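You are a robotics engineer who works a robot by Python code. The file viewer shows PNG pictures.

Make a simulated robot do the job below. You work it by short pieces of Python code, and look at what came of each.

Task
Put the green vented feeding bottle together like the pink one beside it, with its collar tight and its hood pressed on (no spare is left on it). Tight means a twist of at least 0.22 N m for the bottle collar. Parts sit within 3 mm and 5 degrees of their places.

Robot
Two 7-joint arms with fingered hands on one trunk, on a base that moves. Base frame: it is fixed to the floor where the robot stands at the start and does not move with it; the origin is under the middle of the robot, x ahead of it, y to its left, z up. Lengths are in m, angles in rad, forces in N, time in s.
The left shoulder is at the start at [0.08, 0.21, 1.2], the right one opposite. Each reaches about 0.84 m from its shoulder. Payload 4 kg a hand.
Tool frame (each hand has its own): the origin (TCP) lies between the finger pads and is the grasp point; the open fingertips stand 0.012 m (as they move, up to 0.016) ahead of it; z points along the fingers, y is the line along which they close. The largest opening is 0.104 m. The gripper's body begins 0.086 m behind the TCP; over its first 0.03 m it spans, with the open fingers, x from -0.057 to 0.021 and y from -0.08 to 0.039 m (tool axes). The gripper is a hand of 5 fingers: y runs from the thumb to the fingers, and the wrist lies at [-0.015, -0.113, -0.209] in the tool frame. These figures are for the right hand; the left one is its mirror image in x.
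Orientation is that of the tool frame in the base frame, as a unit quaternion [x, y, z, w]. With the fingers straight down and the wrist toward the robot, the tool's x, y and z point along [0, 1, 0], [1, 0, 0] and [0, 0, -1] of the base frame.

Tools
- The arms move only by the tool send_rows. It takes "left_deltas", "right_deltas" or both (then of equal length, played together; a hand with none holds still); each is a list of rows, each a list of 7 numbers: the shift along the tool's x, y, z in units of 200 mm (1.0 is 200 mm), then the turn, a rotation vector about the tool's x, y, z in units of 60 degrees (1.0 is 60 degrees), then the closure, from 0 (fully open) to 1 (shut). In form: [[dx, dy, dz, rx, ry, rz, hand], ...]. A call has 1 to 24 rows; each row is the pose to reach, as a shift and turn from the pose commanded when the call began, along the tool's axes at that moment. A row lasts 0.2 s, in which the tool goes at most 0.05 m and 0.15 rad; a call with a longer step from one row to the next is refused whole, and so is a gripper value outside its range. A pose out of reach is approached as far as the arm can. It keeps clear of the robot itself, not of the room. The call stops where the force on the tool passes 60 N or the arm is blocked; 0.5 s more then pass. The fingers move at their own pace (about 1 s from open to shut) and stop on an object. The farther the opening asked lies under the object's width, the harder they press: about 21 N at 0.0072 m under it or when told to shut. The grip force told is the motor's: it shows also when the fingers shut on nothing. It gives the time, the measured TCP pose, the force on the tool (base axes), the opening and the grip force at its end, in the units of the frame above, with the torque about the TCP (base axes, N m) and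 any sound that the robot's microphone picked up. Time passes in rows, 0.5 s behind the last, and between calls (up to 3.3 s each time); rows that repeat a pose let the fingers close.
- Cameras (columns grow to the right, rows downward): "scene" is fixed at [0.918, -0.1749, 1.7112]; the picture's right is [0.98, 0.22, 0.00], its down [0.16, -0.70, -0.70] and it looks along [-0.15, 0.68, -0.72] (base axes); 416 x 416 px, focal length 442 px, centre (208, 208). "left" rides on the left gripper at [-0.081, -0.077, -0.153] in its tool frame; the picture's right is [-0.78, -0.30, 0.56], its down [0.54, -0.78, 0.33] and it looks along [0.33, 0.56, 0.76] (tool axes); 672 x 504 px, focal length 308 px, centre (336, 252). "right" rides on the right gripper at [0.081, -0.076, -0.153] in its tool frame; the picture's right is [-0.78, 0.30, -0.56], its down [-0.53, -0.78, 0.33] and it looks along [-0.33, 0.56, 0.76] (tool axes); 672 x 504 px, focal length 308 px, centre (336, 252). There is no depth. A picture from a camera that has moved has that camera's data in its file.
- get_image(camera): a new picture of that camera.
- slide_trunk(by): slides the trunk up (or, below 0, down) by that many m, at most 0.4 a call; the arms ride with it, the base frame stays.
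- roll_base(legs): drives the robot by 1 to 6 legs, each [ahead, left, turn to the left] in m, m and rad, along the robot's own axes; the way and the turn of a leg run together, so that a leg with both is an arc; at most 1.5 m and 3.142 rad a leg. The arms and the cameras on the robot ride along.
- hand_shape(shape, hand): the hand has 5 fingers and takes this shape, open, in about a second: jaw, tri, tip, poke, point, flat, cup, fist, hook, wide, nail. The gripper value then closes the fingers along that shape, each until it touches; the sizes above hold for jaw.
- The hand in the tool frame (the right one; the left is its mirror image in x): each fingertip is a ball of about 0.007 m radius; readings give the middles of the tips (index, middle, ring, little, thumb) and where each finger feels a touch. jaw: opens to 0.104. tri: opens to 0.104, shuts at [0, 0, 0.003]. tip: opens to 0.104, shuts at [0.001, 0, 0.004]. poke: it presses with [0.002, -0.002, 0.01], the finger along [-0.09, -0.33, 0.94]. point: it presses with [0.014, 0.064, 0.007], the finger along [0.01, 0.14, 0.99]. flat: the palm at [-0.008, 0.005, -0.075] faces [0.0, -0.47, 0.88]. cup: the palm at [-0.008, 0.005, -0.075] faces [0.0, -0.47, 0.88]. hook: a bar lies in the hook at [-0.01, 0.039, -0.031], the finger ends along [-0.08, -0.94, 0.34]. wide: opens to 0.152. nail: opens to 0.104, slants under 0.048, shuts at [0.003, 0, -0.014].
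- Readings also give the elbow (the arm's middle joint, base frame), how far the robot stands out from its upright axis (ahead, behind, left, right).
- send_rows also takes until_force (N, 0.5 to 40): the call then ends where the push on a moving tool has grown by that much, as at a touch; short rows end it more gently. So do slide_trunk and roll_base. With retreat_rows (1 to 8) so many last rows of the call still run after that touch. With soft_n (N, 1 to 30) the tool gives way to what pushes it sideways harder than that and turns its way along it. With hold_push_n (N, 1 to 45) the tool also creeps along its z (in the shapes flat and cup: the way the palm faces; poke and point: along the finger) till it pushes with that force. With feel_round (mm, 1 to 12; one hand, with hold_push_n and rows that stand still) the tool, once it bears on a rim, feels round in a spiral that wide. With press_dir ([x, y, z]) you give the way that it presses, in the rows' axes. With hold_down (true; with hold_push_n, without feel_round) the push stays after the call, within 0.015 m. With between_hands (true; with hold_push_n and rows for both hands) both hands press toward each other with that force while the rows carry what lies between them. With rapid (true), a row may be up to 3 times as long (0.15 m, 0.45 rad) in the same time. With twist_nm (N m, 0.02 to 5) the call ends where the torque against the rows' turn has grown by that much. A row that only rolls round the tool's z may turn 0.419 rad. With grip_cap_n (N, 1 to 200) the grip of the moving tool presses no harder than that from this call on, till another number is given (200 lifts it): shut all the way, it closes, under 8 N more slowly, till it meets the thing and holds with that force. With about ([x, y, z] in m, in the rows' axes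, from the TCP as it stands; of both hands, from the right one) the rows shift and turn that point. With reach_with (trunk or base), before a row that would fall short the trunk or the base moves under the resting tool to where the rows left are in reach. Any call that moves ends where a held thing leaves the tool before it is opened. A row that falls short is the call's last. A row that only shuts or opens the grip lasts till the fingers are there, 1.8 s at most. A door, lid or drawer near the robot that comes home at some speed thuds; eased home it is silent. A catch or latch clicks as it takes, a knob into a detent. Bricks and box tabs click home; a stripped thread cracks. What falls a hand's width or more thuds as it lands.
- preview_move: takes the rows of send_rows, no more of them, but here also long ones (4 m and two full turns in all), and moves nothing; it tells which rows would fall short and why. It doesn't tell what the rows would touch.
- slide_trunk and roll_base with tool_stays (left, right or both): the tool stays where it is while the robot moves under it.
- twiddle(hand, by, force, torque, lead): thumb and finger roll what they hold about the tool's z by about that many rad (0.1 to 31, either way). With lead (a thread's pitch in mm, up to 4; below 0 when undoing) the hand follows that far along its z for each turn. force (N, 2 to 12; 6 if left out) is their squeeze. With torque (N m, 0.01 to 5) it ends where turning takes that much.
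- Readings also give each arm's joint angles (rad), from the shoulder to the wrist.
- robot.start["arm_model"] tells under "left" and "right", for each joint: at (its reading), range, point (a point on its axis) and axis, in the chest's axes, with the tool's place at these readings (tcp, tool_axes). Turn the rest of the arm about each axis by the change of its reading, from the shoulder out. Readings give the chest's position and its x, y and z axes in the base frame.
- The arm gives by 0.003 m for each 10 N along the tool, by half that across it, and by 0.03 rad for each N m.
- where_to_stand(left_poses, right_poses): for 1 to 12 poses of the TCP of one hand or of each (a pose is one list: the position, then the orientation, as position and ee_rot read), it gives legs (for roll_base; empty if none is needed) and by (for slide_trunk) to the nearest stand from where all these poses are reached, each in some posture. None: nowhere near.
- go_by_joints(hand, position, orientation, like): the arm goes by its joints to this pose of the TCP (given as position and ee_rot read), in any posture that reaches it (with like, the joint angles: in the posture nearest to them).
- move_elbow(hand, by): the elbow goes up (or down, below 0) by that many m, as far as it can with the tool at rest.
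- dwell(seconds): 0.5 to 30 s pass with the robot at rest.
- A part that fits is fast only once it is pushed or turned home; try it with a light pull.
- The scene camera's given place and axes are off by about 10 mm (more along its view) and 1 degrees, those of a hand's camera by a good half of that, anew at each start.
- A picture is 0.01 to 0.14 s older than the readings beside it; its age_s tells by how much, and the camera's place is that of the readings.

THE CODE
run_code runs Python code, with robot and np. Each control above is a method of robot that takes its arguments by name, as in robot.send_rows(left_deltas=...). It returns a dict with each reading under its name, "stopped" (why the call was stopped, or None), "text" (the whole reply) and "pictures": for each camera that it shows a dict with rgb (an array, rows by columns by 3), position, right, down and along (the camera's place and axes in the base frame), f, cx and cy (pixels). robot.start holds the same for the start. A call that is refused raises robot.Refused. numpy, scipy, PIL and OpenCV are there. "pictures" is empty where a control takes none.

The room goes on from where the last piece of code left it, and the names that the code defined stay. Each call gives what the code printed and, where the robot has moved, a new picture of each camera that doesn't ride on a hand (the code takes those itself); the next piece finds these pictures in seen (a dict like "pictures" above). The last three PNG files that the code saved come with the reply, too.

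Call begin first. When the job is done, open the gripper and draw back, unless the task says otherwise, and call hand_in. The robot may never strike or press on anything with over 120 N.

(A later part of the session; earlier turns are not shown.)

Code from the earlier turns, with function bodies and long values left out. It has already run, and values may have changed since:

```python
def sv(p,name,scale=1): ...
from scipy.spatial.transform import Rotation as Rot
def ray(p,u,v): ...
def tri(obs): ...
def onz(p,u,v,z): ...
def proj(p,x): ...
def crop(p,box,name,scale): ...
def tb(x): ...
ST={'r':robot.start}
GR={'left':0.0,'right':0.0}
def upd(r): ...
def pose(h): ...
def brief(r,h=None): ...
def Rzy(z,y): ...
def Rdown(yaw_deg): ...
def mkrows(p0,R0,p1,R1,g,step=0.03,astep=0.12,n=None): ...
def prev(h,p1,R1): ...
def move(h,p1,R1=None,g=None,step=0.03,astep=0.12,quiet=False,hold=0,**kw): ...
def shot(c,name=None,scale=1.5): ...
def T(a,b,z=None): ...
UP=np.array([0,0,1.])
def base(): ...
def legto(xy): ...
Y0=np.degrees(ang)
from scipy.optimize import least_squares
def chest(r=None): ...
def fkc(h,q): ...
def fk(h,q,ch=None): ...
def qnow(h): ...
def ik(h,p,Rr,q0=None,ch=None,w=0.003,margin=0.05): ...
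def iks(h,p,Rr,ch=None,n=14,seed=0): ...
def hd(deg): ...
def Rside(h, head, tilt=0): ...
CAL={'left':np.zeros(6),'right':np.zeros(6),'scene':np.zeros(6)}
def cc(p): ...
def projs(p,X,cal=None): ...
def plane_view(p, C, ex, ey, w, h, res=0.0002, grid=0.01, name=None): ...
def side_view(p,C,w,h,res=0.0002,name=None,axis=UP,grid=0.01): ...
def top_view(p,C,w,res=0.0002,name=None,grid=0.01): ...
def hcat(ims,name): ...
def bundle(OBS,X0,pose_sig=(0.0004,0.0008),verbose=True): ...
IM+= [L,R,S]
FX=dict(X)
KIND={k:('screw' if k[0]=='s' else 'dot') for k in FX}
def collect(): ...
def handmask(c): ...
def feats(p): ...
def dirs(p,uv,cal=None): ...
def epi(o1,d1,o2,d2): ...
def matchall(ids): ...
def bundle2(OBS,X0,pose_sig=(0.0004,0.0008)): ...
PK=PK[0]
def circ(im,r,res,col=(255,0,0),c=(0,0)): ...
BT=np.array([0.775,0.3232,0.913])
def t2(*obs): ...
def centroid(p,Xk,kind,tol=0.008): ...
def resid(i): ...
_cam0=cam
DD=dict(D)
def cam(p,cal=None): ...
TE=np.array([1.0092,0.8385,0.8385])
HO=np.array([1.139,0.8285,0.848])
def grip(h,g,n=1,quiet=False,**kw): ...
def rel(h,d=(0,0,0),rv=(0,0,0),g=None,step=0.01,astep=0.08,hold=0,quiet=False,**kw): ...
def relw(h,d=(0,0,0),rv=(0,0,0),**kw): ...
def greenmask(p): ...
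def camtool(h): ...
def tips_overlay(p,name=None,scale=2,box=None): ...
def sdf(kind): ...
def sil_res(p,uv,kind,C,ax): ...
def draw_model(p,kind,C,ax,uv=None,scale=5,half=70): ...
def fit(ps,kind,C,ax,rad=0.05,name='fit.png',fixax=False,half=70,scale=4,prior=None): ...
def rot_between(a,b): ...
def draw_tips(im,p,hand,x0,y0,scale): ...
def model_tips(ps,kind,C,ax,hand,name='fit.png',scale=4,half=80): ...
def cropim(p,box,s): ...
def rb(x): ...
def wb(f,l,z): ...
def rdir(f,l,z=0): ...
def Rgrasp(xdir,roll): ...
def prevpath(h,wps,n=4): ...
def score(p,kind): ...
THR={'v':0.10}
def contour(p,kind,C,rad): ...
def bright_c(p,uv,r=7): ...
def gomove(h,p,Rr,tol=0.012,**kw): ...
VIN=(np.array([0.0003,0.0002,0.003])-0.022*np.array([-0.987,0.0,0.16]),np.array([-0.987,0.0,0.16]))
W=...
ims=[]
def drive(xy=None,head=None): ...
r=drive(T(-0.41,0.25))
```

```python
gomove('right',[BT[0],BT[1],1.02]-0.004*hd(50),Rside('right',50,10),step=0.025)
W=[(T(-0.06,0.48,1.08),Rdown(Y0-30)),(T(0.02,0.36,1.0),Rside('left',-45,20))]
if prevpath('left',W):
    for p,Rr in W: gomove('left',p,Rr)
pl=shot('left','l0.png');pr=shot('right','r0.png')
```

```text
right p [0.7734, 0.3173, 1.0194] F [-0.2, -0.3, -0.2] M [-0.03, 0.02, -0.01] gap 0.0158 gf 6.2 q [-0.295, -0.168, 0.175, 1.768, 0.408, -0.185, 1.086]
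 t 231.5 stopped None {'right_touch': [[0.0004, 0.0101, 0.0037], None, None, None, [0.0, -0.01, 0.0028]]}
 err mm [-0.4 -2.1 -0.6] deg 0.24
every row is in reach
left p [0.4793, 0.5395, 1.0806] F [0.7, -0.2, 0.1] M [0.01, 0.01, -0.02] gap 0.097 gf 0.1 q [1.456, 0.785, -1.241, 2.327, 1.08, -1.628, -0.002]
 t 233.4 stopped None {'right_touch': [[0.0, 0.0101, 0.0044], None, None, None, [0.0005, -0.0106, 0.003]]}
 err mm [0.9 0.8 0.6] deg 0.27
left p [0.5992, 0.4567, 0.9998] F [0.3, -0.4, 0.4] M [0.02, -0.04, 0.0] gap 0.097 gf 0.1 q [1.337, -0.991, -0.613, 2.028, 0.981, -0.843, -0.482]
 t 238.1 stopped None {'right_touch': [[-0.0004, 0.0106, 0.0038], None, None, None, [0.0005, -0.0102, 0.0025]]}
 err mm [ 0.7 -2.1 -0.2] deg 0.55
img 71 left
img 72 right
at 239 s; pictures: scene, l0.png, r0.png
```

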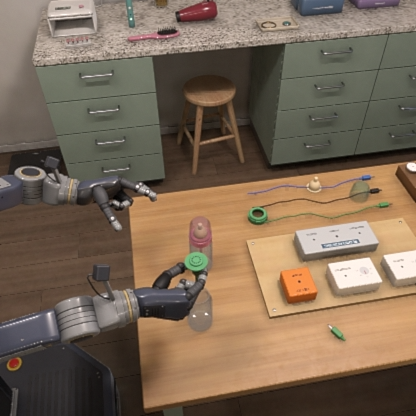

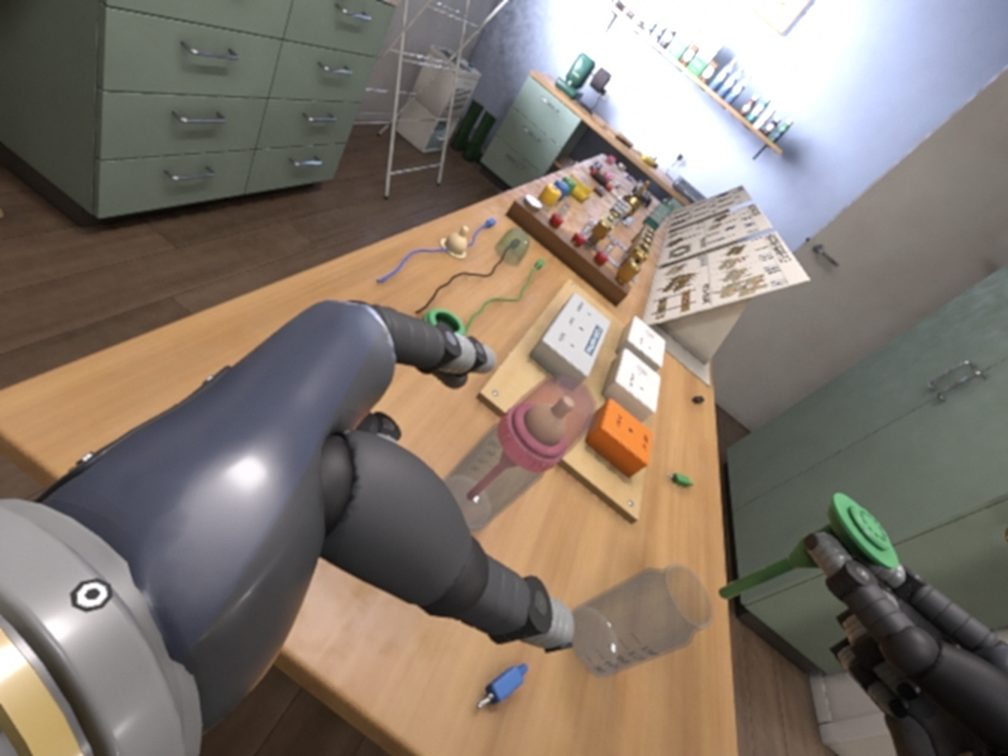

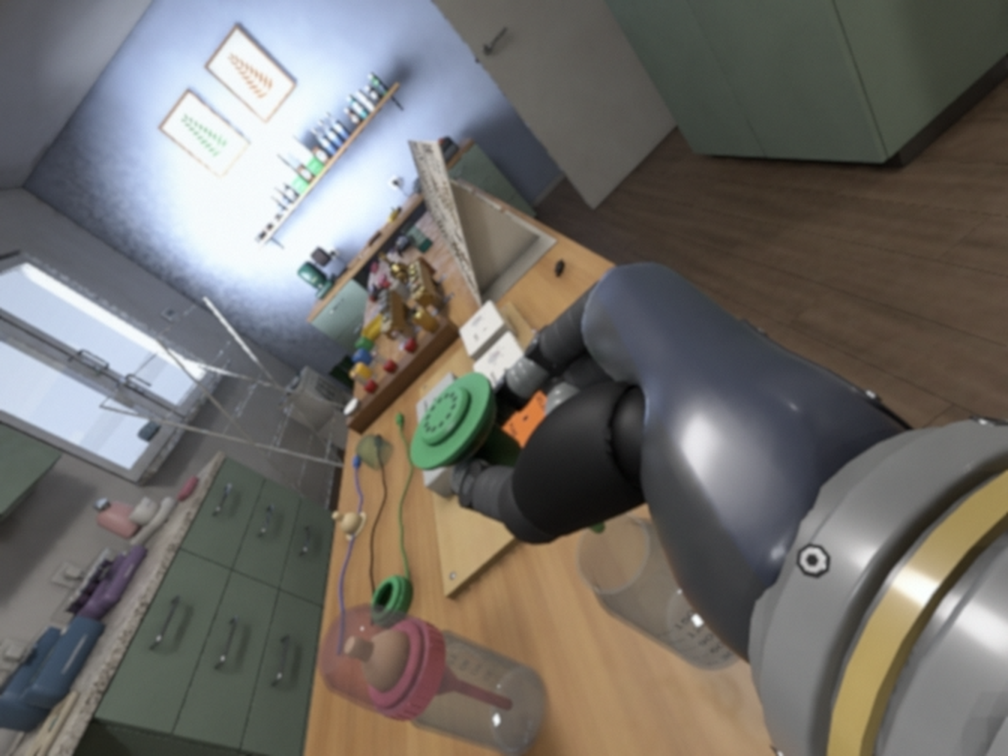

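```python
tp,tR=pose('right')
print('tip',t2((71,724,594),(72,598,529)))
THR['v']=0.11
VC,VA=fit([pl,pr],'vent',tp+tR.apply(VIN[0]),tR.apply(VIN[1]),rad=0.1,half=90,scale=3)
print(tR.inv().apply(VC-tp),tR.inv().apply(VA))
hcat([circ(top_view(p,BT,0.06,0.00015),0.022,0.00015) for p in (pl,pr)],'a.png')
```

```text
tip (array([0.7749, 0.3148, 0.9403]), [0.0019, 0.0019])
inliers 98 of 333 C [0.7759 0.3158 1.0424] ax [ 0.0758  0.0105 -0.9971]
[ 0.0225  0.0006 -0.0032] [-0.9763  0.0775  0.2021]
at 239 s; pictures: fit.png, a.png
```

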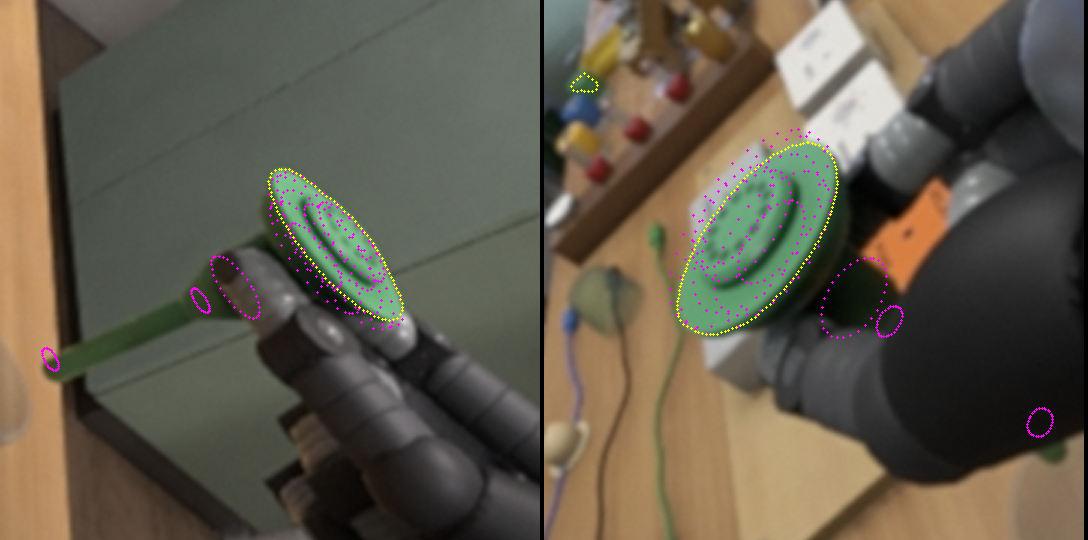

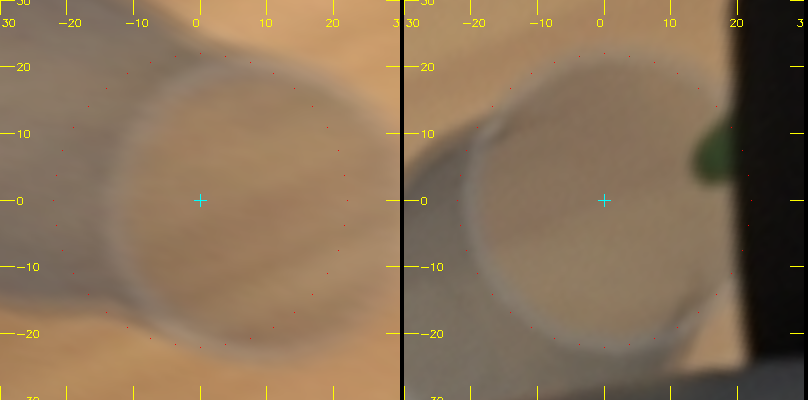

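```python
def centroid(p,Xk,kind,tol=0.014,mine=0.25):
    uv=projs(p,Xk)[0]
    pos,M=cam(p)
    if (Xk-pos)@M[:,2]<0.05 or not(8<uv[0]<p['rgb'].shape[1]-8 and 8<uv[1]<p['rgb'].shape[0]-8): return None
    d=Xk-pos;el=-d[2]/np.linalg.norm(d)
    if el<mine: return None
    # work on a plane facing the camera
    ex=np.cross(d,UP);ex/=np.linalg.norm(ex);ey=np.cross(ex,d);ey/=np.linalg.norm(ey)
    eyh=np.cross(UP,ex)
    Xc=Xk.copy();res=0.0004
    for it in range(5):
        im=plane_view(p,Xc,ex,eyh,0.018,0.026,res,0).astype(float);ny,nx=im.shape[:2]
        g=-im.sum(2) if kind=='dot' else im[...,2]/(im[...,0]+1)
        yy,xx=np.mgrid[:ny,:nx];yy=yy-(ny-1)/2;xx=xx-(nx-1)/2;rr=np.hypot(xx,yy*18/26)*res
        ring=(rr>0.007)&(rr<0.009);bg=np.median(g[ring]);sd=1.5*np.median(np.abs(g[ring]-bg))
        w=(g-bg)*(rr<0.007);m=w.max()
        if m<=0 or (it==4 and m<6*sd): return None
        w=np.clip(w-0.35*m,0,None)
        Xc=Xc+((w*xx).sum()*ex-(w*yy).sum()*eyh)/w.sum()*res
    if np.linalg.norm(Xc-Xk)>tol: return None
    return projs(p,Xc)[0]
def register(p,extra=None,verbose=True,sig=(0.0015,0.003)):
    DD.pop(p['id'],None)
    ob={k:centroid(p,FX[k],KIND[k]) for k in FX};ob={k:v for k,v in ob.items() if v is not None}
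    Xs=[FX[k] for k in ob];us=list(ob.values())
    for X_,u_ in (extra or []): Xs.append(X_);us.append(u_)
    if not Xs: print('no marks');return
    Xs=np.array(Xs);us=np.array(us)
    f=lambda x:np.r_[((projs(p,Xs,CAL[p['cam']]+x)-us)/0.25).ravel(),x/np.array([sig[0]]*3+[sig[1]]*3)]
    s=least_squares(f,np.zeros(6),loss='soft_l1',x_scale=0.001)
    DD[p['id']]=s.x
    if verbose: print('reg',p['id'],list(ob),'before',np.round(f(np.zeros(6))[:-6]*0.25,1),'after',np.round(s.fun[:-6]*0.25,1),np.round(s.x*1000,1))
for p in (pl,pr): register(p)
ps=shot('scene');register(ps,sig=(0.01,0.02))
hcat([circ(top_view(p,BT,0.06,0.00015),0.022,0.00015) for p in (pl,pr)],'a.png')
print('tip',t2((71,724,594),(72,598,529)));print('boss',t2((71,866,526),(72,441,414)))
```

```text
reg 71 ['s1', 's2', 'or', 'gc', 'gn', 'gf', 'w1'] before [-2.8  1.2 -2.2  1.4 -2.3  1.1 -2.   0.9 -2.3  0.9 -2.   0.8 -2.1  1. ] after [-0.2  0.   0.2  0.1 -0.1  0.   0.1 -0.  -0.1 -0.   0.  -0.  -0.  -0. ] [-3.2  1.1 -1.5 -1.5 -2.4 -0.2]
reg 72 ['s1', 'or', 'gc'] before [ 0.1  0.9  0.1  0.9 -1.6 -1.1] after [ 0.2  0.1  0.1  0.3 -1.4 -1.5] [ 0.8  1.2 -0.9  0.4 -1.5 -0.2]
img 73 scene
reg 73 ['s1', 's2', 's3', 'or', 'gc', 'gn', 'gf', 'w1'] before [-4.3  0.7 -4.6  1.3 -3.4  0.5 -4.   1.3 -3.4  1.  -3.6  1.  -3.3  0.9
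 -3.5  1.4] after [-0.1  0.  -0.3 -0.3 -0.2 -0.4  0.   0.   0.1  0.1  0.   0.1  0.1  0.
  0.1  0.1] [ -3.2   3.1 -12.    2.3  -7.3   3.5]
tip (array([0.7742, 0.3151, 0.9373]), [0.0008, 0.0008])
boss (array([0.776 , 0.318 , 1.0411]), [0.0005, 0.0005])
at 241 s; pictures: a.png
```

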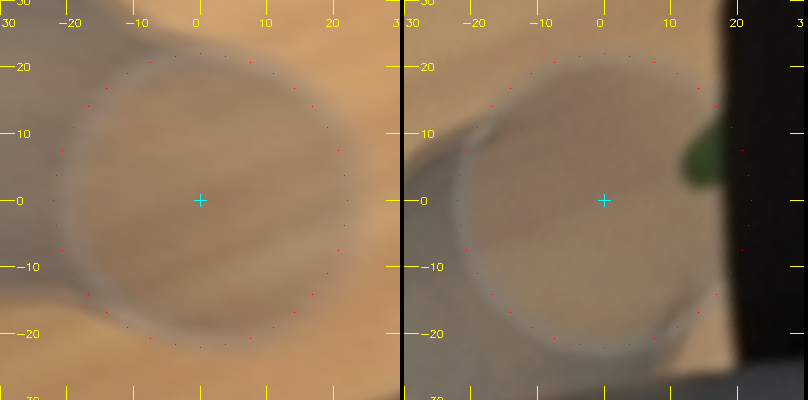

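```python
CAL['scene']=DD.pop(73)
ax=np.array([0.7742,0.3151,0.9373])-np.array([0.776,0.318,1.0411])
rv=rot_between(ax,-UP).as_rotvec()
relw('right',[-0.0002,0.0057,0],rv=rv,step=0.005)
relw('right',[0,0,-0.07],step=0.012)
pl=shot('left');pr=shot('right');register(pl);register(pr)
hcat([side_view(p,BT+[0,0,0.015],0.13,0.16,0.00025) for p in (pl,pr)],'a.png')
```

```text
right p [0.7723, 0.3228, 1.0201] F [0.0, 0.1, -0.3] M [-0.03, -0.01, 0.01] gap 0.0158 gf 5.7 q [-0.29, -0.162, 0.145, 1.738, 0.401, -0.124, 1.096]
 t 244.5 stopped None {'right_touch': [[-0.0001, 0.0101, 0.0032], None, None, None, [0.0002, -0.01, 0.0023]]}
right p [0.7706, 0.3254, 0.9481] F [-0.1, 0.1, -0.8] M [0.0, -0.01, 0.04] gap 0.0164 gf 6.5 q [-0.801, -0.18, 0.541, 1.489, 0.475, 0.14, 1.107]
 t 246.1 stopped None {'right_touch': [[-0.0003, 0.0091, 0.0042], None, None, None, [-0.0002, -0.0098, 0.0035]]}
img 74 left
img 75 right
reg 74 ['s1', 's2', 'or', 'gc', 'gn', 'gf', 'w1'] before [-2.7  1.2 -2.2  1.2 -2.4  1.1 -2.   0.8 -2.2  0.8 -2.1  0.7 -2.1  1. ] after [-0.2  0.1  0.1  0.  -0.1  0.   0.1 -0.  -0.  -0.1 -0.  -0.1  0.   0.1] [-2.8  1.3 -1.4 -1.1 -3.  -0.6]
reg 75 ['s1', 'gc', 'gn', 'w1'] before [ 0.2 -0.1  0.1  0.1  0.1  0.1  0.1  0.3] after [ 0.  -0.1 -0.  -0.  -0.1 -0.   0.   0.1] [ 0.1  0.1  0.8 -0.4 -0.1  0.1]
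at 246 s; pictures: scene, a.png
```

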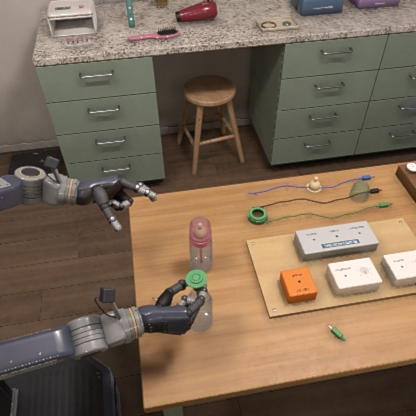

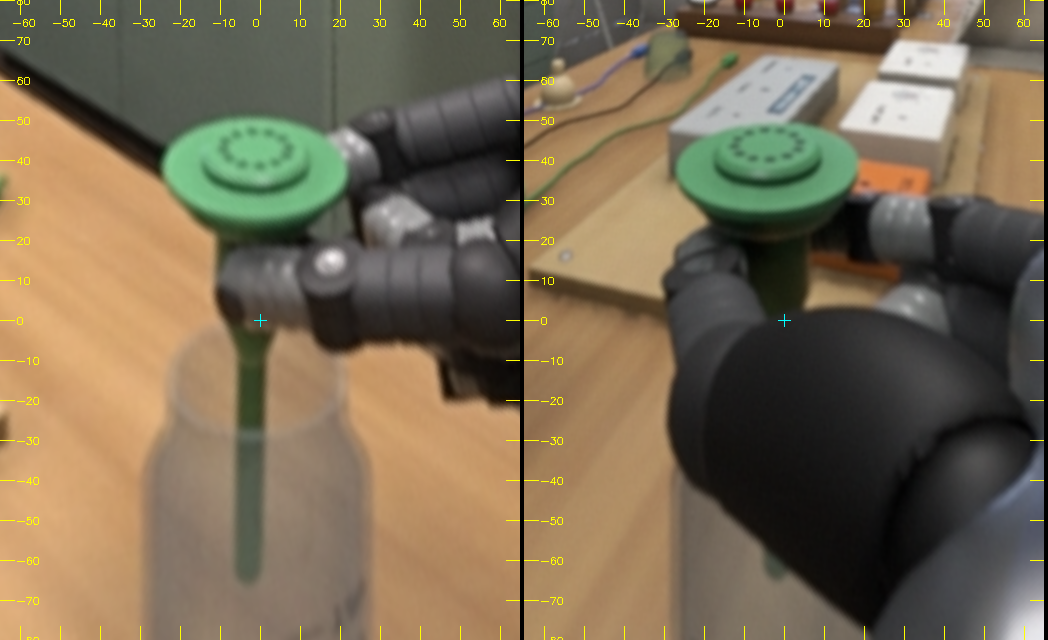

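```python
def exof(p,C):
    e=np.cross(np.array(C)-cam(p)[0],UP);return e/np.linalg.norm(e)
def solve2(pa,da,pb,db,C):
    M=np.array([exof(pa,C)[:2],exof(pb,C)[:2]]);return np.r_[np.linalg.solve(M,[da/1000,db/1000]),0]
d=solve2(pl,0.5,pr,4.2,BT);print(d)
relw('right',d+[0,0,-0.021],step=0.004,hold=1)
pl=shot('left');pr=shot('right');register(pl);register(pr)
hcat([side_view(p,BT+[0,0,0.0],0.10,0.12,0.0002,grid=0.005) for p in (pl,pr)],'a.png')
```

```text
[ 0.0042 -0.0019  0.    ]
right p [0.7775, 0.3228, 0.9283] F [0.5, 0.2, -0.2] M [0.0, 0.01, 0.01] gap 0.0164 gf 6.0 q [-0.962, -0.173, 0.689, 1.401, 0.377, 0.202, 1.225]
 t 249.8 stopped None {'right_touch': [[-0.0006, 0.0106, 0.0031], None, None, None, [0.0001, -0.0097, 0.003]]}
img 76 left
img 77 right
reg 76 ['s1', 's2', 'or', 'gc', 'gn', 'gf', 'w1'] before [-2.8  1.2 -2.3  1.2 -2.4  1.1 -2.1  0.8 -2.2  0.8 -2.1  0.7 -2.1  1. ] after [-0.2  0.1  0.1  0.  -0.1  0.   0.1 -0.   0.  -0.1 -0.1 -0.1  0.   0.1] [-3.   1.3 -1.3 -1.1 -2.8 -0.5]
reg 77 ['s1', 's3', 'or', 'gc', 'gn', 'gf', 'w1'] before [ 0.6  1.3 -0.3 -1.3 -0.2  2.2  0.6  0.9  0.2  1.3  0.4  1.5  0.3  1.3] after [ 0.1 -0.  -0.5 -1.9 -0.4  0.5  0.3 -0.2 -0.1  0.   0.1  0.6  0.1 -0.1] [ 0.2  3.5  1.4  2.3  0.  -0.2]
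at 250 s; pictures: scene, a.png
```

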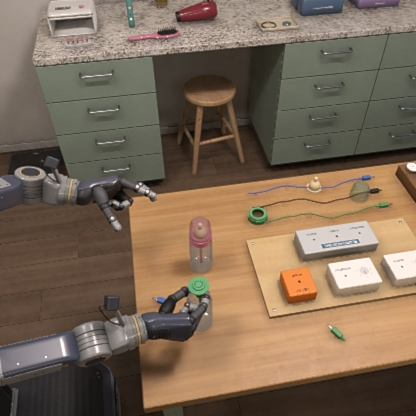

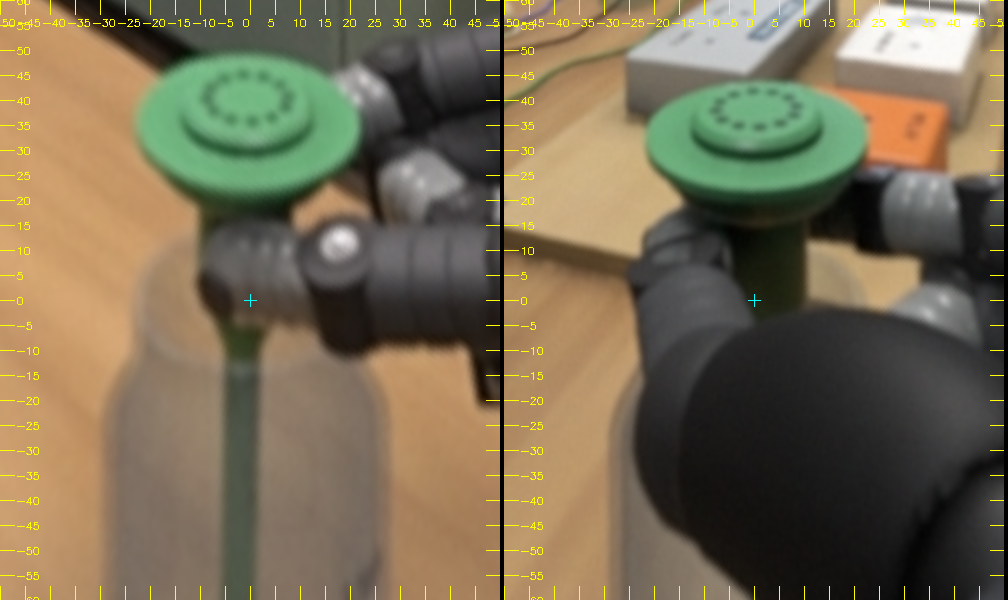

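```python
relw('right',solve2(pl,-0.4,pr,-0.8,BT)+[0,0,-0.002],step=0.002)
ims=[]
for g in (0.78,0.68,0.58,0.45):
    r=grip('right',g,quiet=True);print(g,r['right_finger_gap'],r.get('right_touch'),r.get('heard'),r['stopped'])
    p=shot('left');DD[p['id']]=DD[76];ims.append(side_view(p,BT,0.07,0.12,0.00025,grid=0.01))
hcat(ims,'a.png')
pr=shot('right');DD[pr['id']]=DD[77];side_view(pr,BT,0.10,0.10,0.0002,name='b.png')
```

```text
right p [0.7779, 0.3228, 0.9266] F [0.3, 0.1, 0.5] M [-0.01, -0.02, -0.01] gap 0.0164 gf 5.6 q [-0.969, -0.171, 0.695, 1.393, 0.372, 0.208, 1.23]
 t 252.7 stopped None {'right_touch': [[0.0005, 0.0095, 0.0044], None, None, None, [0.0002, -0.0098, 0.0029]]}
0.78 0.0194 None None None
img 78 left
0.68 0.0325 None None None
img 79 left
0.58 0.041 None None None
img 80 left
0.45 0.0562 None None None
img 81 left
img 82 right
at 257 s; pictures: scene, a.png, b.png
```

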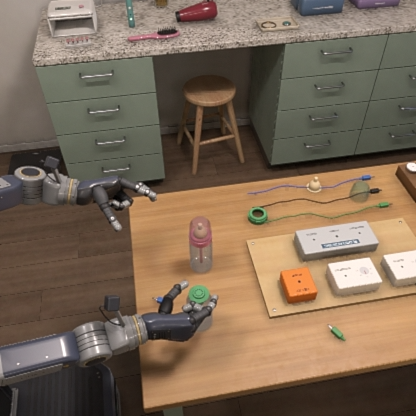

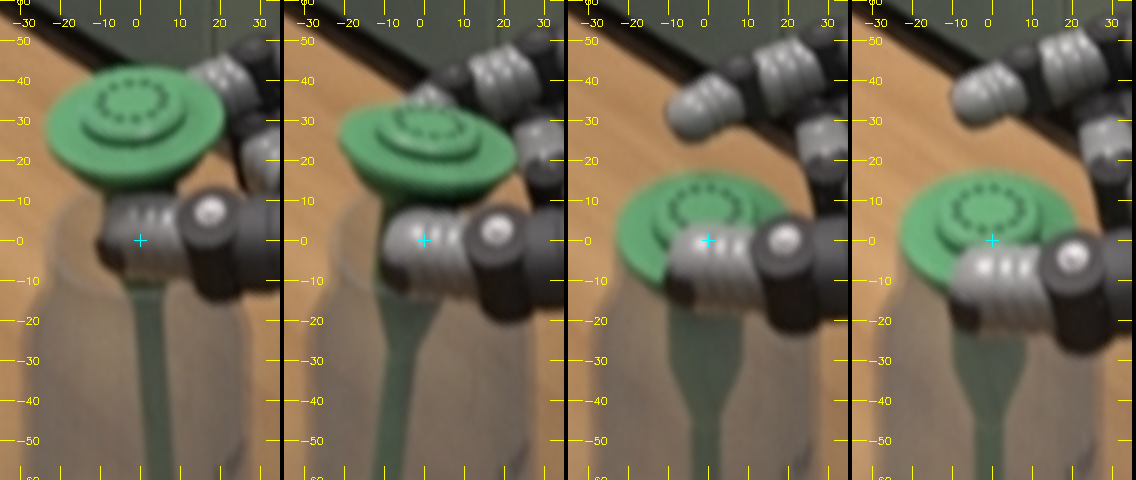

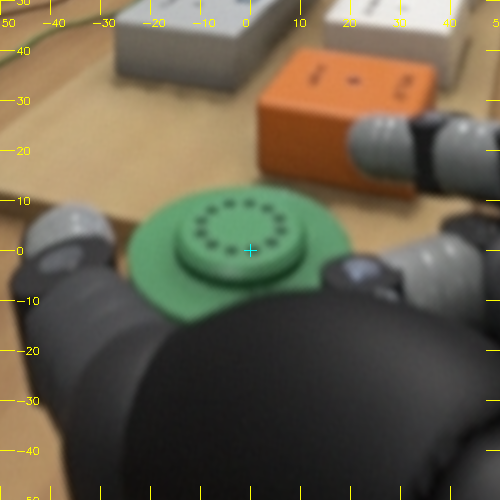

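```python
relw('right',[0,0,0.012]-0.02*hd(50),step=0.005)
relw('right',-0.07*hd(50)+0.03*hd(-40),g=0.2,step=0.015)
pl=shot('left');pr=shot('right','r0.png');register(pl);register(pr)
hcat([side_view(p,[x[0],x[1],0.89],0.07,0.19,0.00022) for p in (pl,pr) for x in (BT,PK)],'a.png')
```

```text
right p [0.7708, 0.303, 0.9372] F [1.1, -0.5, 0.2] M [0.03, 0.01, 0.0] gap 0.0562 gf 0.0 q [-0.915, -0.241, 0.646, 1.477, 0.415, 0.185, 1.222]
 t 260.8 stopped None {}
right p [0.7789, 0.2279, 0.9386] F [-0.5, 0.4, 0.4] M [-0.02, -0.01, -0.04] gap 0.0834 gf 0.0 q [-1.124, -0.492, 0.815, 1.518, 0.499, 0.274, 1.365]
 t 262.6 stopped None {}
img 83 left
img 84 right
reg 83 ['s1', 's2', 'or', 'gc', 'gn', 'gf', 'w1'] before [-2.7  1.2 -2.   1.2 -2.3  1.2 -2.1  0.9 -2.2  0.9 -1.9  0.8 -2.1  1. ] after [-0.2  0.1  0.2 -0.  -0.1  0.1  0.  -0.  -0.  -0.1  0.1 -0.1 -0.   0.1] [-2.9  1.1 -1.2 -1.5 -2.6 -0.7]
reg 84 ['s1', 's2', 'or', 'gc', 'gn', 'w1'] before [ 0.1 -0.2 -0.3 -0.1  0.2 -0.1  0.2 -0.2  0.1 -0.1  0.1  0. ] after [ 0.   0.  -0.3 -0.   0.2 -0.   0.1 -0.1 -0.1  0.   0.   0.1] [-0.4 -0.1  0.6 -0.   0.8  0.4]
at 263 s; pictures: scene, r0.png, a.png
```

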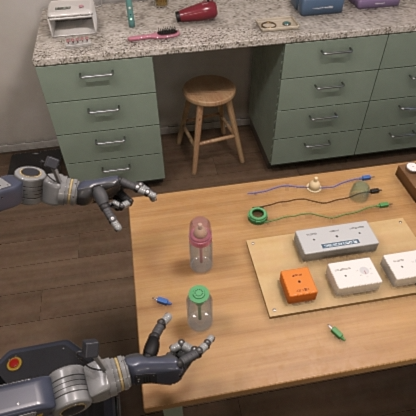

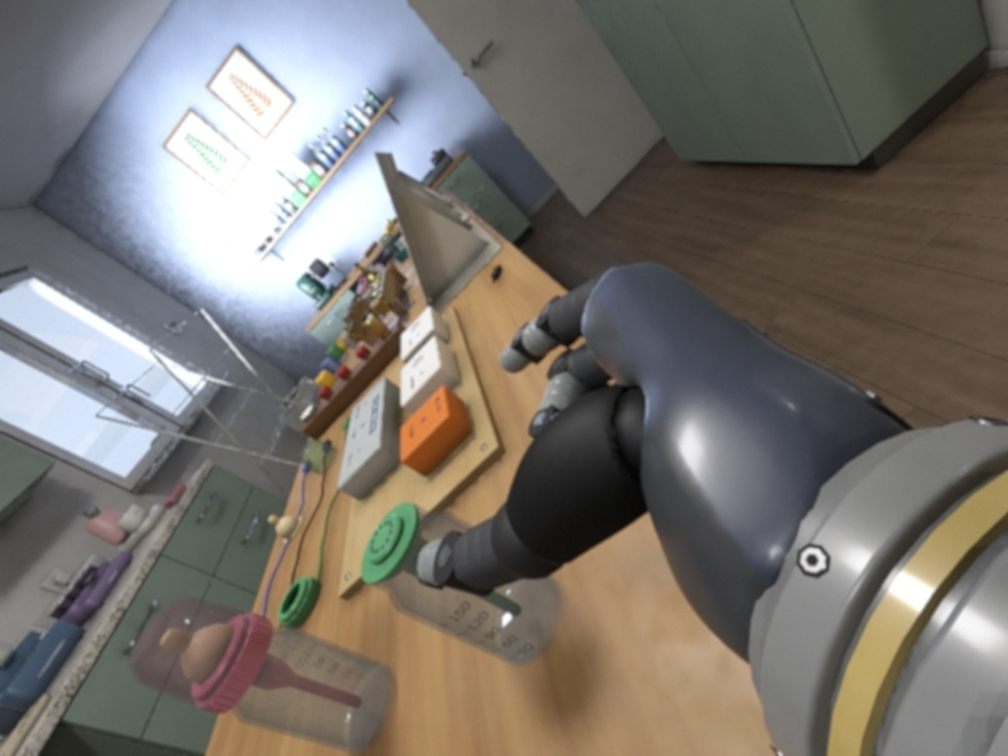

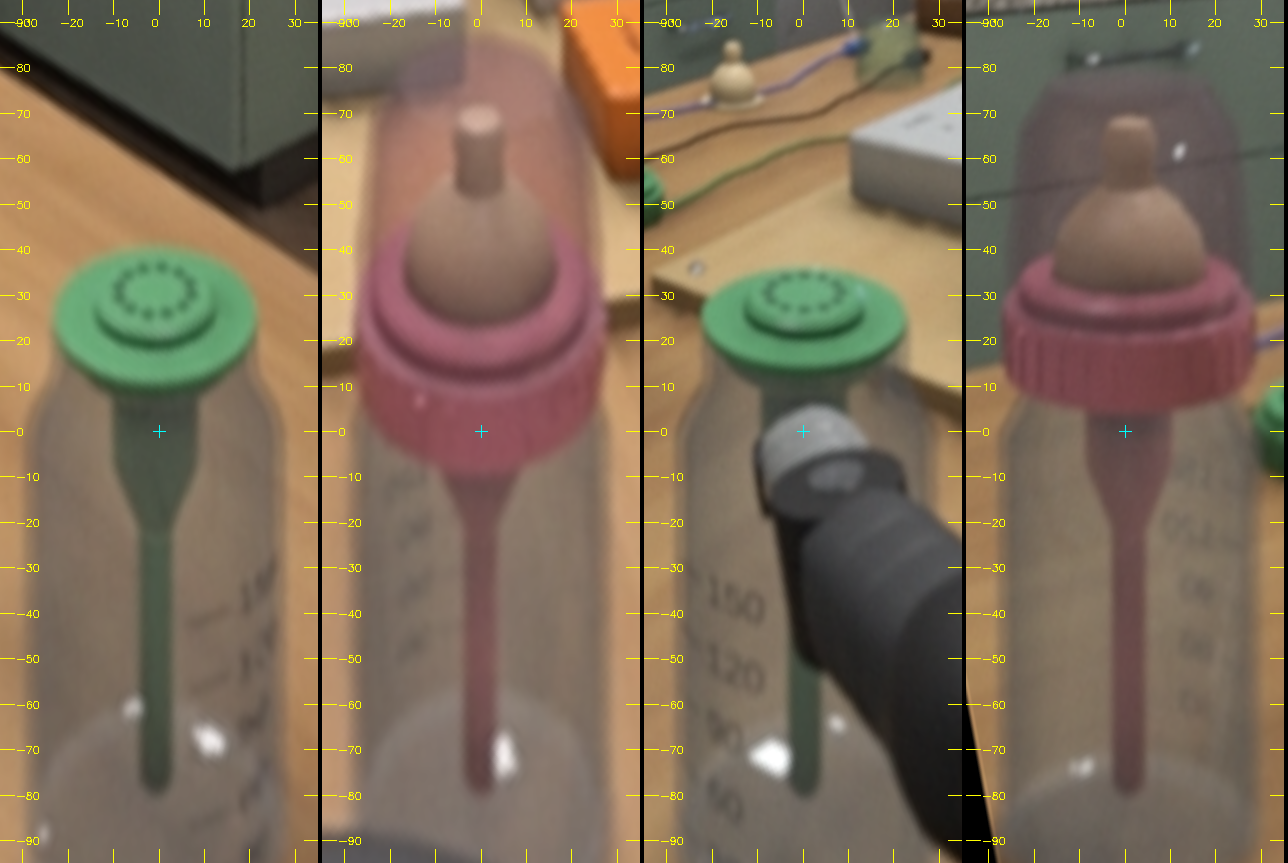

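```python
BT=np.array([0.7752,0.3236,0.913])
RPARK=lambda: (wb(0.36,-0.20,1.07),Rside('right',np.degrees(base()[2])-Y0+45,25))
LPARK=lambda: (wb(0.40,0.22,1.07),Rdown(np.degrees(base()[2])-20))
gomove('right',*RPARK())
gomove('left',*LPARK())
def to_parts(a=0.42):
    drive(T(-0.43,0.75),-90);drive(T(-0.43,1.0));drive(T(a,1.0))
def to_end(b=0.25):
    drive(T(-0.43,1.0));drive(T(-0.43,0.75),0);drive(T(-0.41,b))
print(ST['r']['stands out'])
to_parts(0.40)
r=upd(robot.slide_trunk(by=-0.07));brief(r);print(r['chest position'])
pl=shot('left','l0.png');pr=shot('right','r0.png');register(pl);register(pr)
```

```text
right p [0.6558, 0.1598, 1.0689] F [1.0, 0.2, 0.4] M [-0.01, 0.0, -0.02] gap 0.0834 gf 0.2 q [-0.365, -0.925, 0.429, 2.4, 0.391, -0.298, 1.25]
 t 266.9 stopped None {}
 err mm [ 1.2 -0.1 -1.1] deg 0.53
left p [0.5161, 0.5599, 1.0693] F [0.5, 0.1, -0.5] M [-0.02, 0.01, 0.01] gap 0.097 gf 0.1 q [1.22, 0.616, -1.1, 2.239, 0.759, -1.716, 0.072]
 t 270.7 stopped None {}
 err mm [-1.3  1.  -0.7] deg 0.13
[0.476, 0.27, 0.442, 0.353]
drive None [-0.4275  0.7582] -90.0 t 277.6 None
drive None [-0.431   1.0027] -90.3 t 279.9 None
drive None [0.3949 0.9951] -91.2 t 284.7 None
left p [1.0486, 0.8963, 0.9993] F [0.0, 0.5, 0.6] M [0.03, -0.01, 0.0] gap 0.097 gf 0.1 q [1.218, 0.618, -1.101, 2.239, 0.759, -1.714, 0.073]
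right p [0.6437, 0.7756, 1.0006] F [0.6, -0.1, 0.1] M [0.0, 0.0, -0.01] gap 0.0834 gf 0.0 q [-0.365, -0.927, 0.433, 2.403, 0.393, -0.304, 1.244]
 t 286.1 stopped None {}
[0.6988, 1.1859, 1.2354]
img 85 left
img 86 right
reg 85 ['s1', 's2', 'or', 'gc', 'gn', 'gf', 'w1'] before [-0.6 -1.  -0.1 -1.2 -0.5 -1.2 -0.3 -0.9 -0.3 -1.1 -0.3 -0.9 -0.5 -0.9] after [-0.2  0.1  0.3 -0.1 -0.1 -0.1  0.   0.   0.1 -0.1  0.1  0.  -0.1  0.1] [-0.2 -0.3  0.2  2.5 -0.6 -0.6]
reg 86 ['s1', 's2', 's3', 'gc', 'gn', 'gf', 'w1'] before [0.7 1.  0.9 0.4 1.3 0.2 0.6 0.5 0.6 0.5 0.8 0.5 0.5 0.5] after [ 0.1  0.3  0.3 -0.1  0.2 -0.1 -0.1 -0.  -0.1 -0.1 -0.1  0.1 -0.2  0. ] [ 0.   1.8 -0.3  1.   2.   0.5]
at 287 s; pictures: scene, l0.png, r0.png
```

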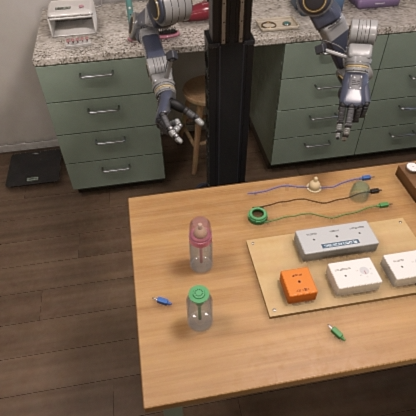

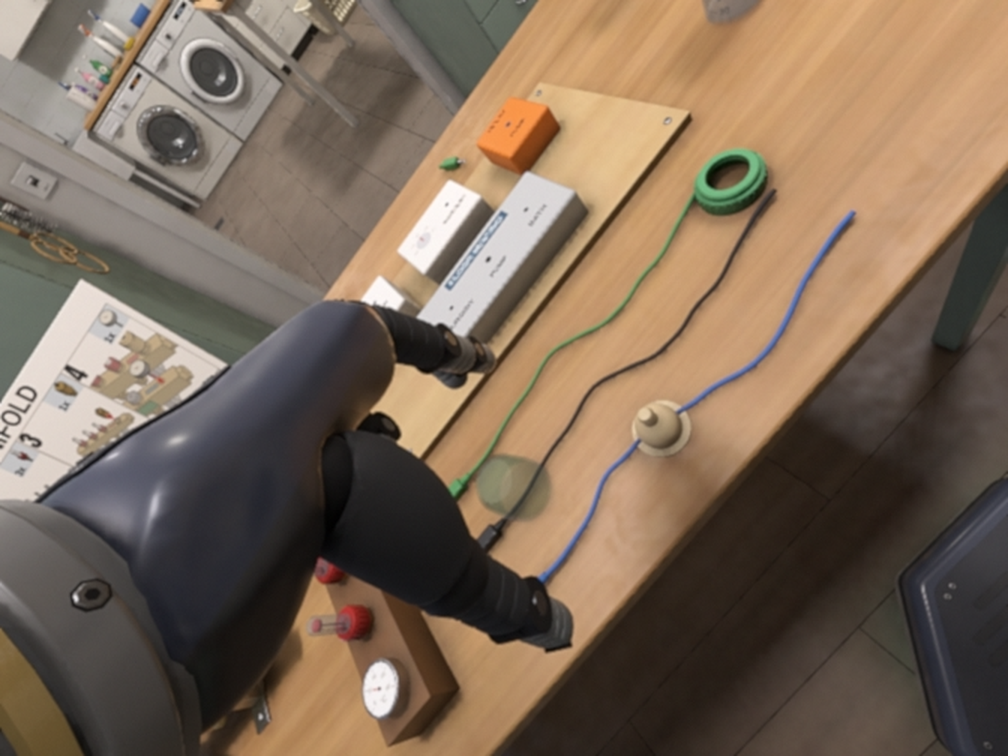

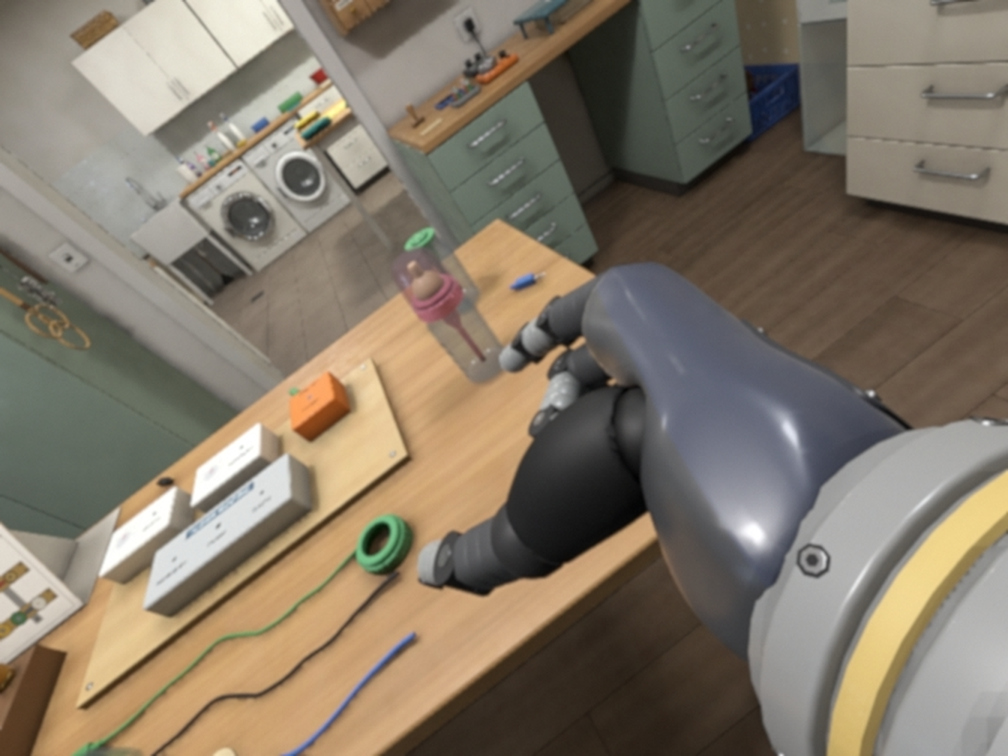

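```python
CN={'right':(np.array([0.081,-0.076,-0.153]),np.array([[-0.78,0.30,-0.56],[-0.53,-0.78,0.33],[-0.33,0.56,0.76]])),'left':(np.array([-0.081,-0.077,-0.153]),np.array([[-0.78,-0.30,0.56],[0.54,-0.78,0.33],[0.33,0.56,0.76]]))}
def pix(h,p,Rr,X):
    c,M=CN[h];d=M@(Rr.inv().apply(np.array(X)-p)-c);return np.round(1.5*np.array([336+308*d[0]/d[2],252+308*d[1]/d[2]])),round(d[2],3)
po,Ro=T(0.39,0.58,0.885),Rside('right',-38,22)
print(pix('right',po,Ro,TE),pix('right',po,Ro,HO),pix('right',po,Ro,FX['gf']))
r=upd(robot.hand_shape(shape='tip',hand='left'));GR['left']=0
if prevpath('right',[(po+[0,0,0.06],Ro),(po,Ro)]):
    gomove('right',po+[0,0,0.06],Ro,g=0.0);gomove('right',po,Ro)
gomove('left',[TE[0],TE[1],0.875],Rdown(Y0-90-10),g=0.65,step=0.02)
upd(robot.dwell(seconds=1))
pl=shot('left','l0.png');pr=shot('right','r0.png');register(pl);register(pr)
hcat([side_view(pr,[TE[0],TE[1],0.84],0.08,0.12,0.0002,grid=0.005),top_view(pl,[TE[0],TE[1],0.802],0.07,0.0002),top_view(pl,TE,0.05,0.0002)],'a.png')
```

```text
(array([301., 624.]), np.float64(0.253)) (array([163., 621.]), np.float64(0.308)) (array([288., 401.]), np.float64(0.438))
every row is in reach
right p [0.8541, 0.8046, 0.9442] F [-0.4, 0.8, -0.4] M [0.01, 0.0, -0.03] gap 0.0927 gf 0.1 q [0.407, -0.599, -0.73, 2.023, -0.363, -0.29, 1.314]
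 t 292.5 stopped None {}
 err mm [-0.9  0.  -0.8] deg 0.23
right p [0.8544, 0.8052, 0.8843] F [0.6, 0.5, 0.0] M [0.02, 0.03, 0.02] gap 0.0927 gf 0.0 q [0.396, -0.586, -0.648, 1.836, -0.333, -0.098, 1.316]
 t 293.5 stopped None {}
 err mm [-0.6  0.6 -0.7] deg 0.31
left p [1.0084, 0.8391, 0.8731] F [0.0, -0.5, -0.2] M [-0.01, 0.01, 0.02] gap 0.0359 gf 0.0 q [1.332, 0.201, -1.524, 2.002, 0.147, -1.361, 0.117]
 t 295.7 stopped None {}
 err mm [-0.8  0.6 -1.9] deg 0.38
img 87 left
img 88 right
reg 87 ['s1', 'gc', 'gn', 'gf', 'w1'] before [ 0.1  0.6  0.1  0.5  0.1  0.4  0.2  0.6 -0.2  0.5] after [ 0.   0.1 -0.   0.   0.  -0.1  0.1  0.  -0.2  0. ] [ 0.5  0.4 -0.1 -0.5 -0.8 -0.7]
reg 88 ['s1', 's2', 'or', 'gc', 'gf', 'w1'] before [-0.7  2.  -0.5  0.9 -0.6  1.1 -0.6  1.2 -0.5  1.1 -0.5  1. ] after [ 0.   0.4 -0.  -0.1 -0.1 -0.  -0.  -0.1  0.1 -0.   0.   0. ] [-0.5  2.1  0.7  0.7 -1.2  0.8]
at 297 s; pictures: scene, l0.png, r0.png, a.png
```

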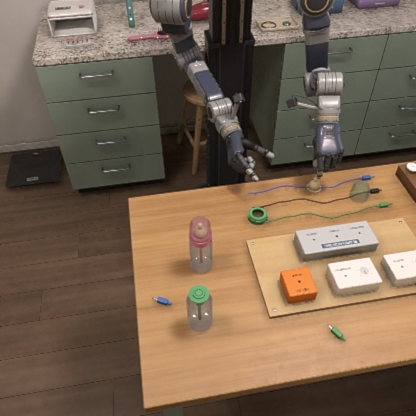

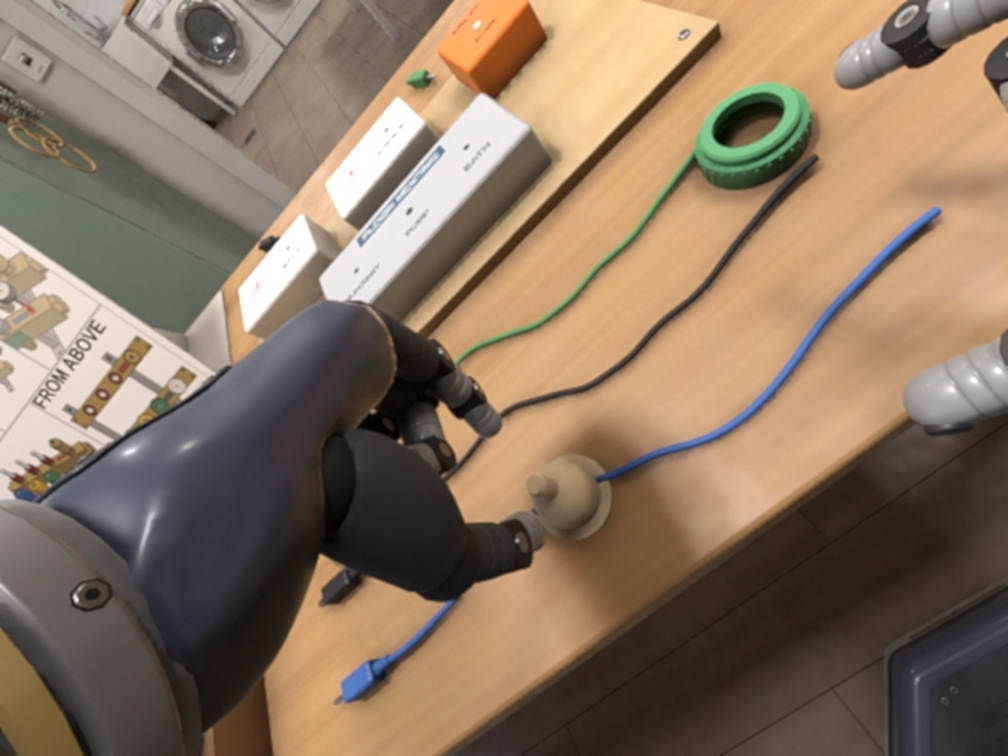

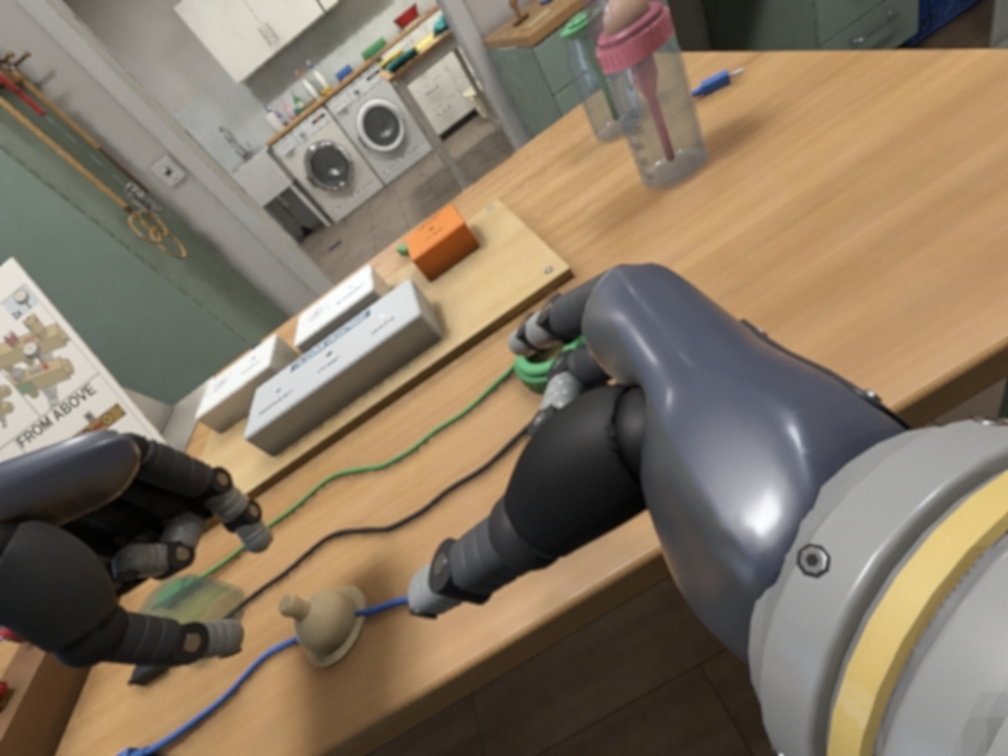

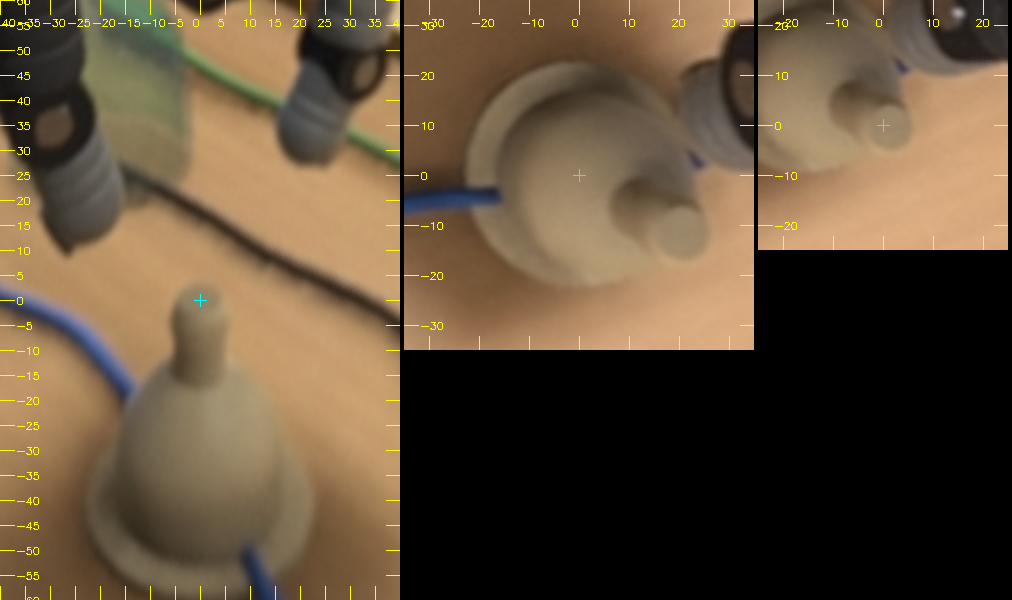

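```python
def true_pose(p):
    pos,M=cam(p);pos0,M0=_cam0(p,CAL[p['cam']]);Q=M@M0.T
    return pos+Q@(p['tp']-pos0),Rot.from_matrix(Q)*p['tR']
TE=np.array([1.0092,0.8386,0.840])
tp,tR=true_pose(pl);d=tR.inv().apply([TE[0],TE[1],0.834]-tp)-[-0.0007,0,0.0035];print(d,tR.inv().apply(-UP))
rel('left',d,step=0.007,g=0.72,hold=1)
pl=shot('left');pr=shot('right');register(pl);register(pr)
tp,tR=true_pose(pl);print(tR.inv().apply([TE[0],TE[1],0.834]-tp))
hcat([side_view(pr,[TE[0],TE[1],0.83],0.08,0.08,0.0002,grid=0.005),top_view(pl,TE,0.06,0.00015)],'a.png')
```

```text
[0.0023 0.0013 0.0349] [ 0.0038 -0.0018  1.    ]
left p [1.0113, 0.8376, 0.8407] F [0.7, -0.4, -0.4] M [-0.01, -0.05, 0.02] gap 0.0308 gf 0.1 q [1.574, 0.197, -1.778, 1.925, 0.131, -1.236, 0.119]
 t 301.4 stopped None {}
img 89 left
img 90 right
reg 89 ['gc', 'gn', 'gf', 'w1'] before [ 0.3  0.1  0.4 -0.1  0.5 -0.2  0.2  0.1] after [-0.1  0.1  0.1 -0.1  0.1 -0.1 -0.1  0.1] [ 0.4 -0.4  0.3 -0.3  0.2 -0.7]
reg 90 ['s1', 's2', 'or', 'gc', 'gf', 'w1'] before [-0.9  2.  -0.6  0.9 -0.7  1.1 -0.6  1.1 -0.5  1.1 -0.6  1. ] after [-0.   0.4  0.  -0.2 -0.1 -0.   0.  -0.1  0.1  0.  -0.   0. ] [-0.6  2.2  0.9  0.9 -1.3  0.7]
[-0.0014 -0.0017  0.0063]
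at 302 s; pictures: scene, a.png
```

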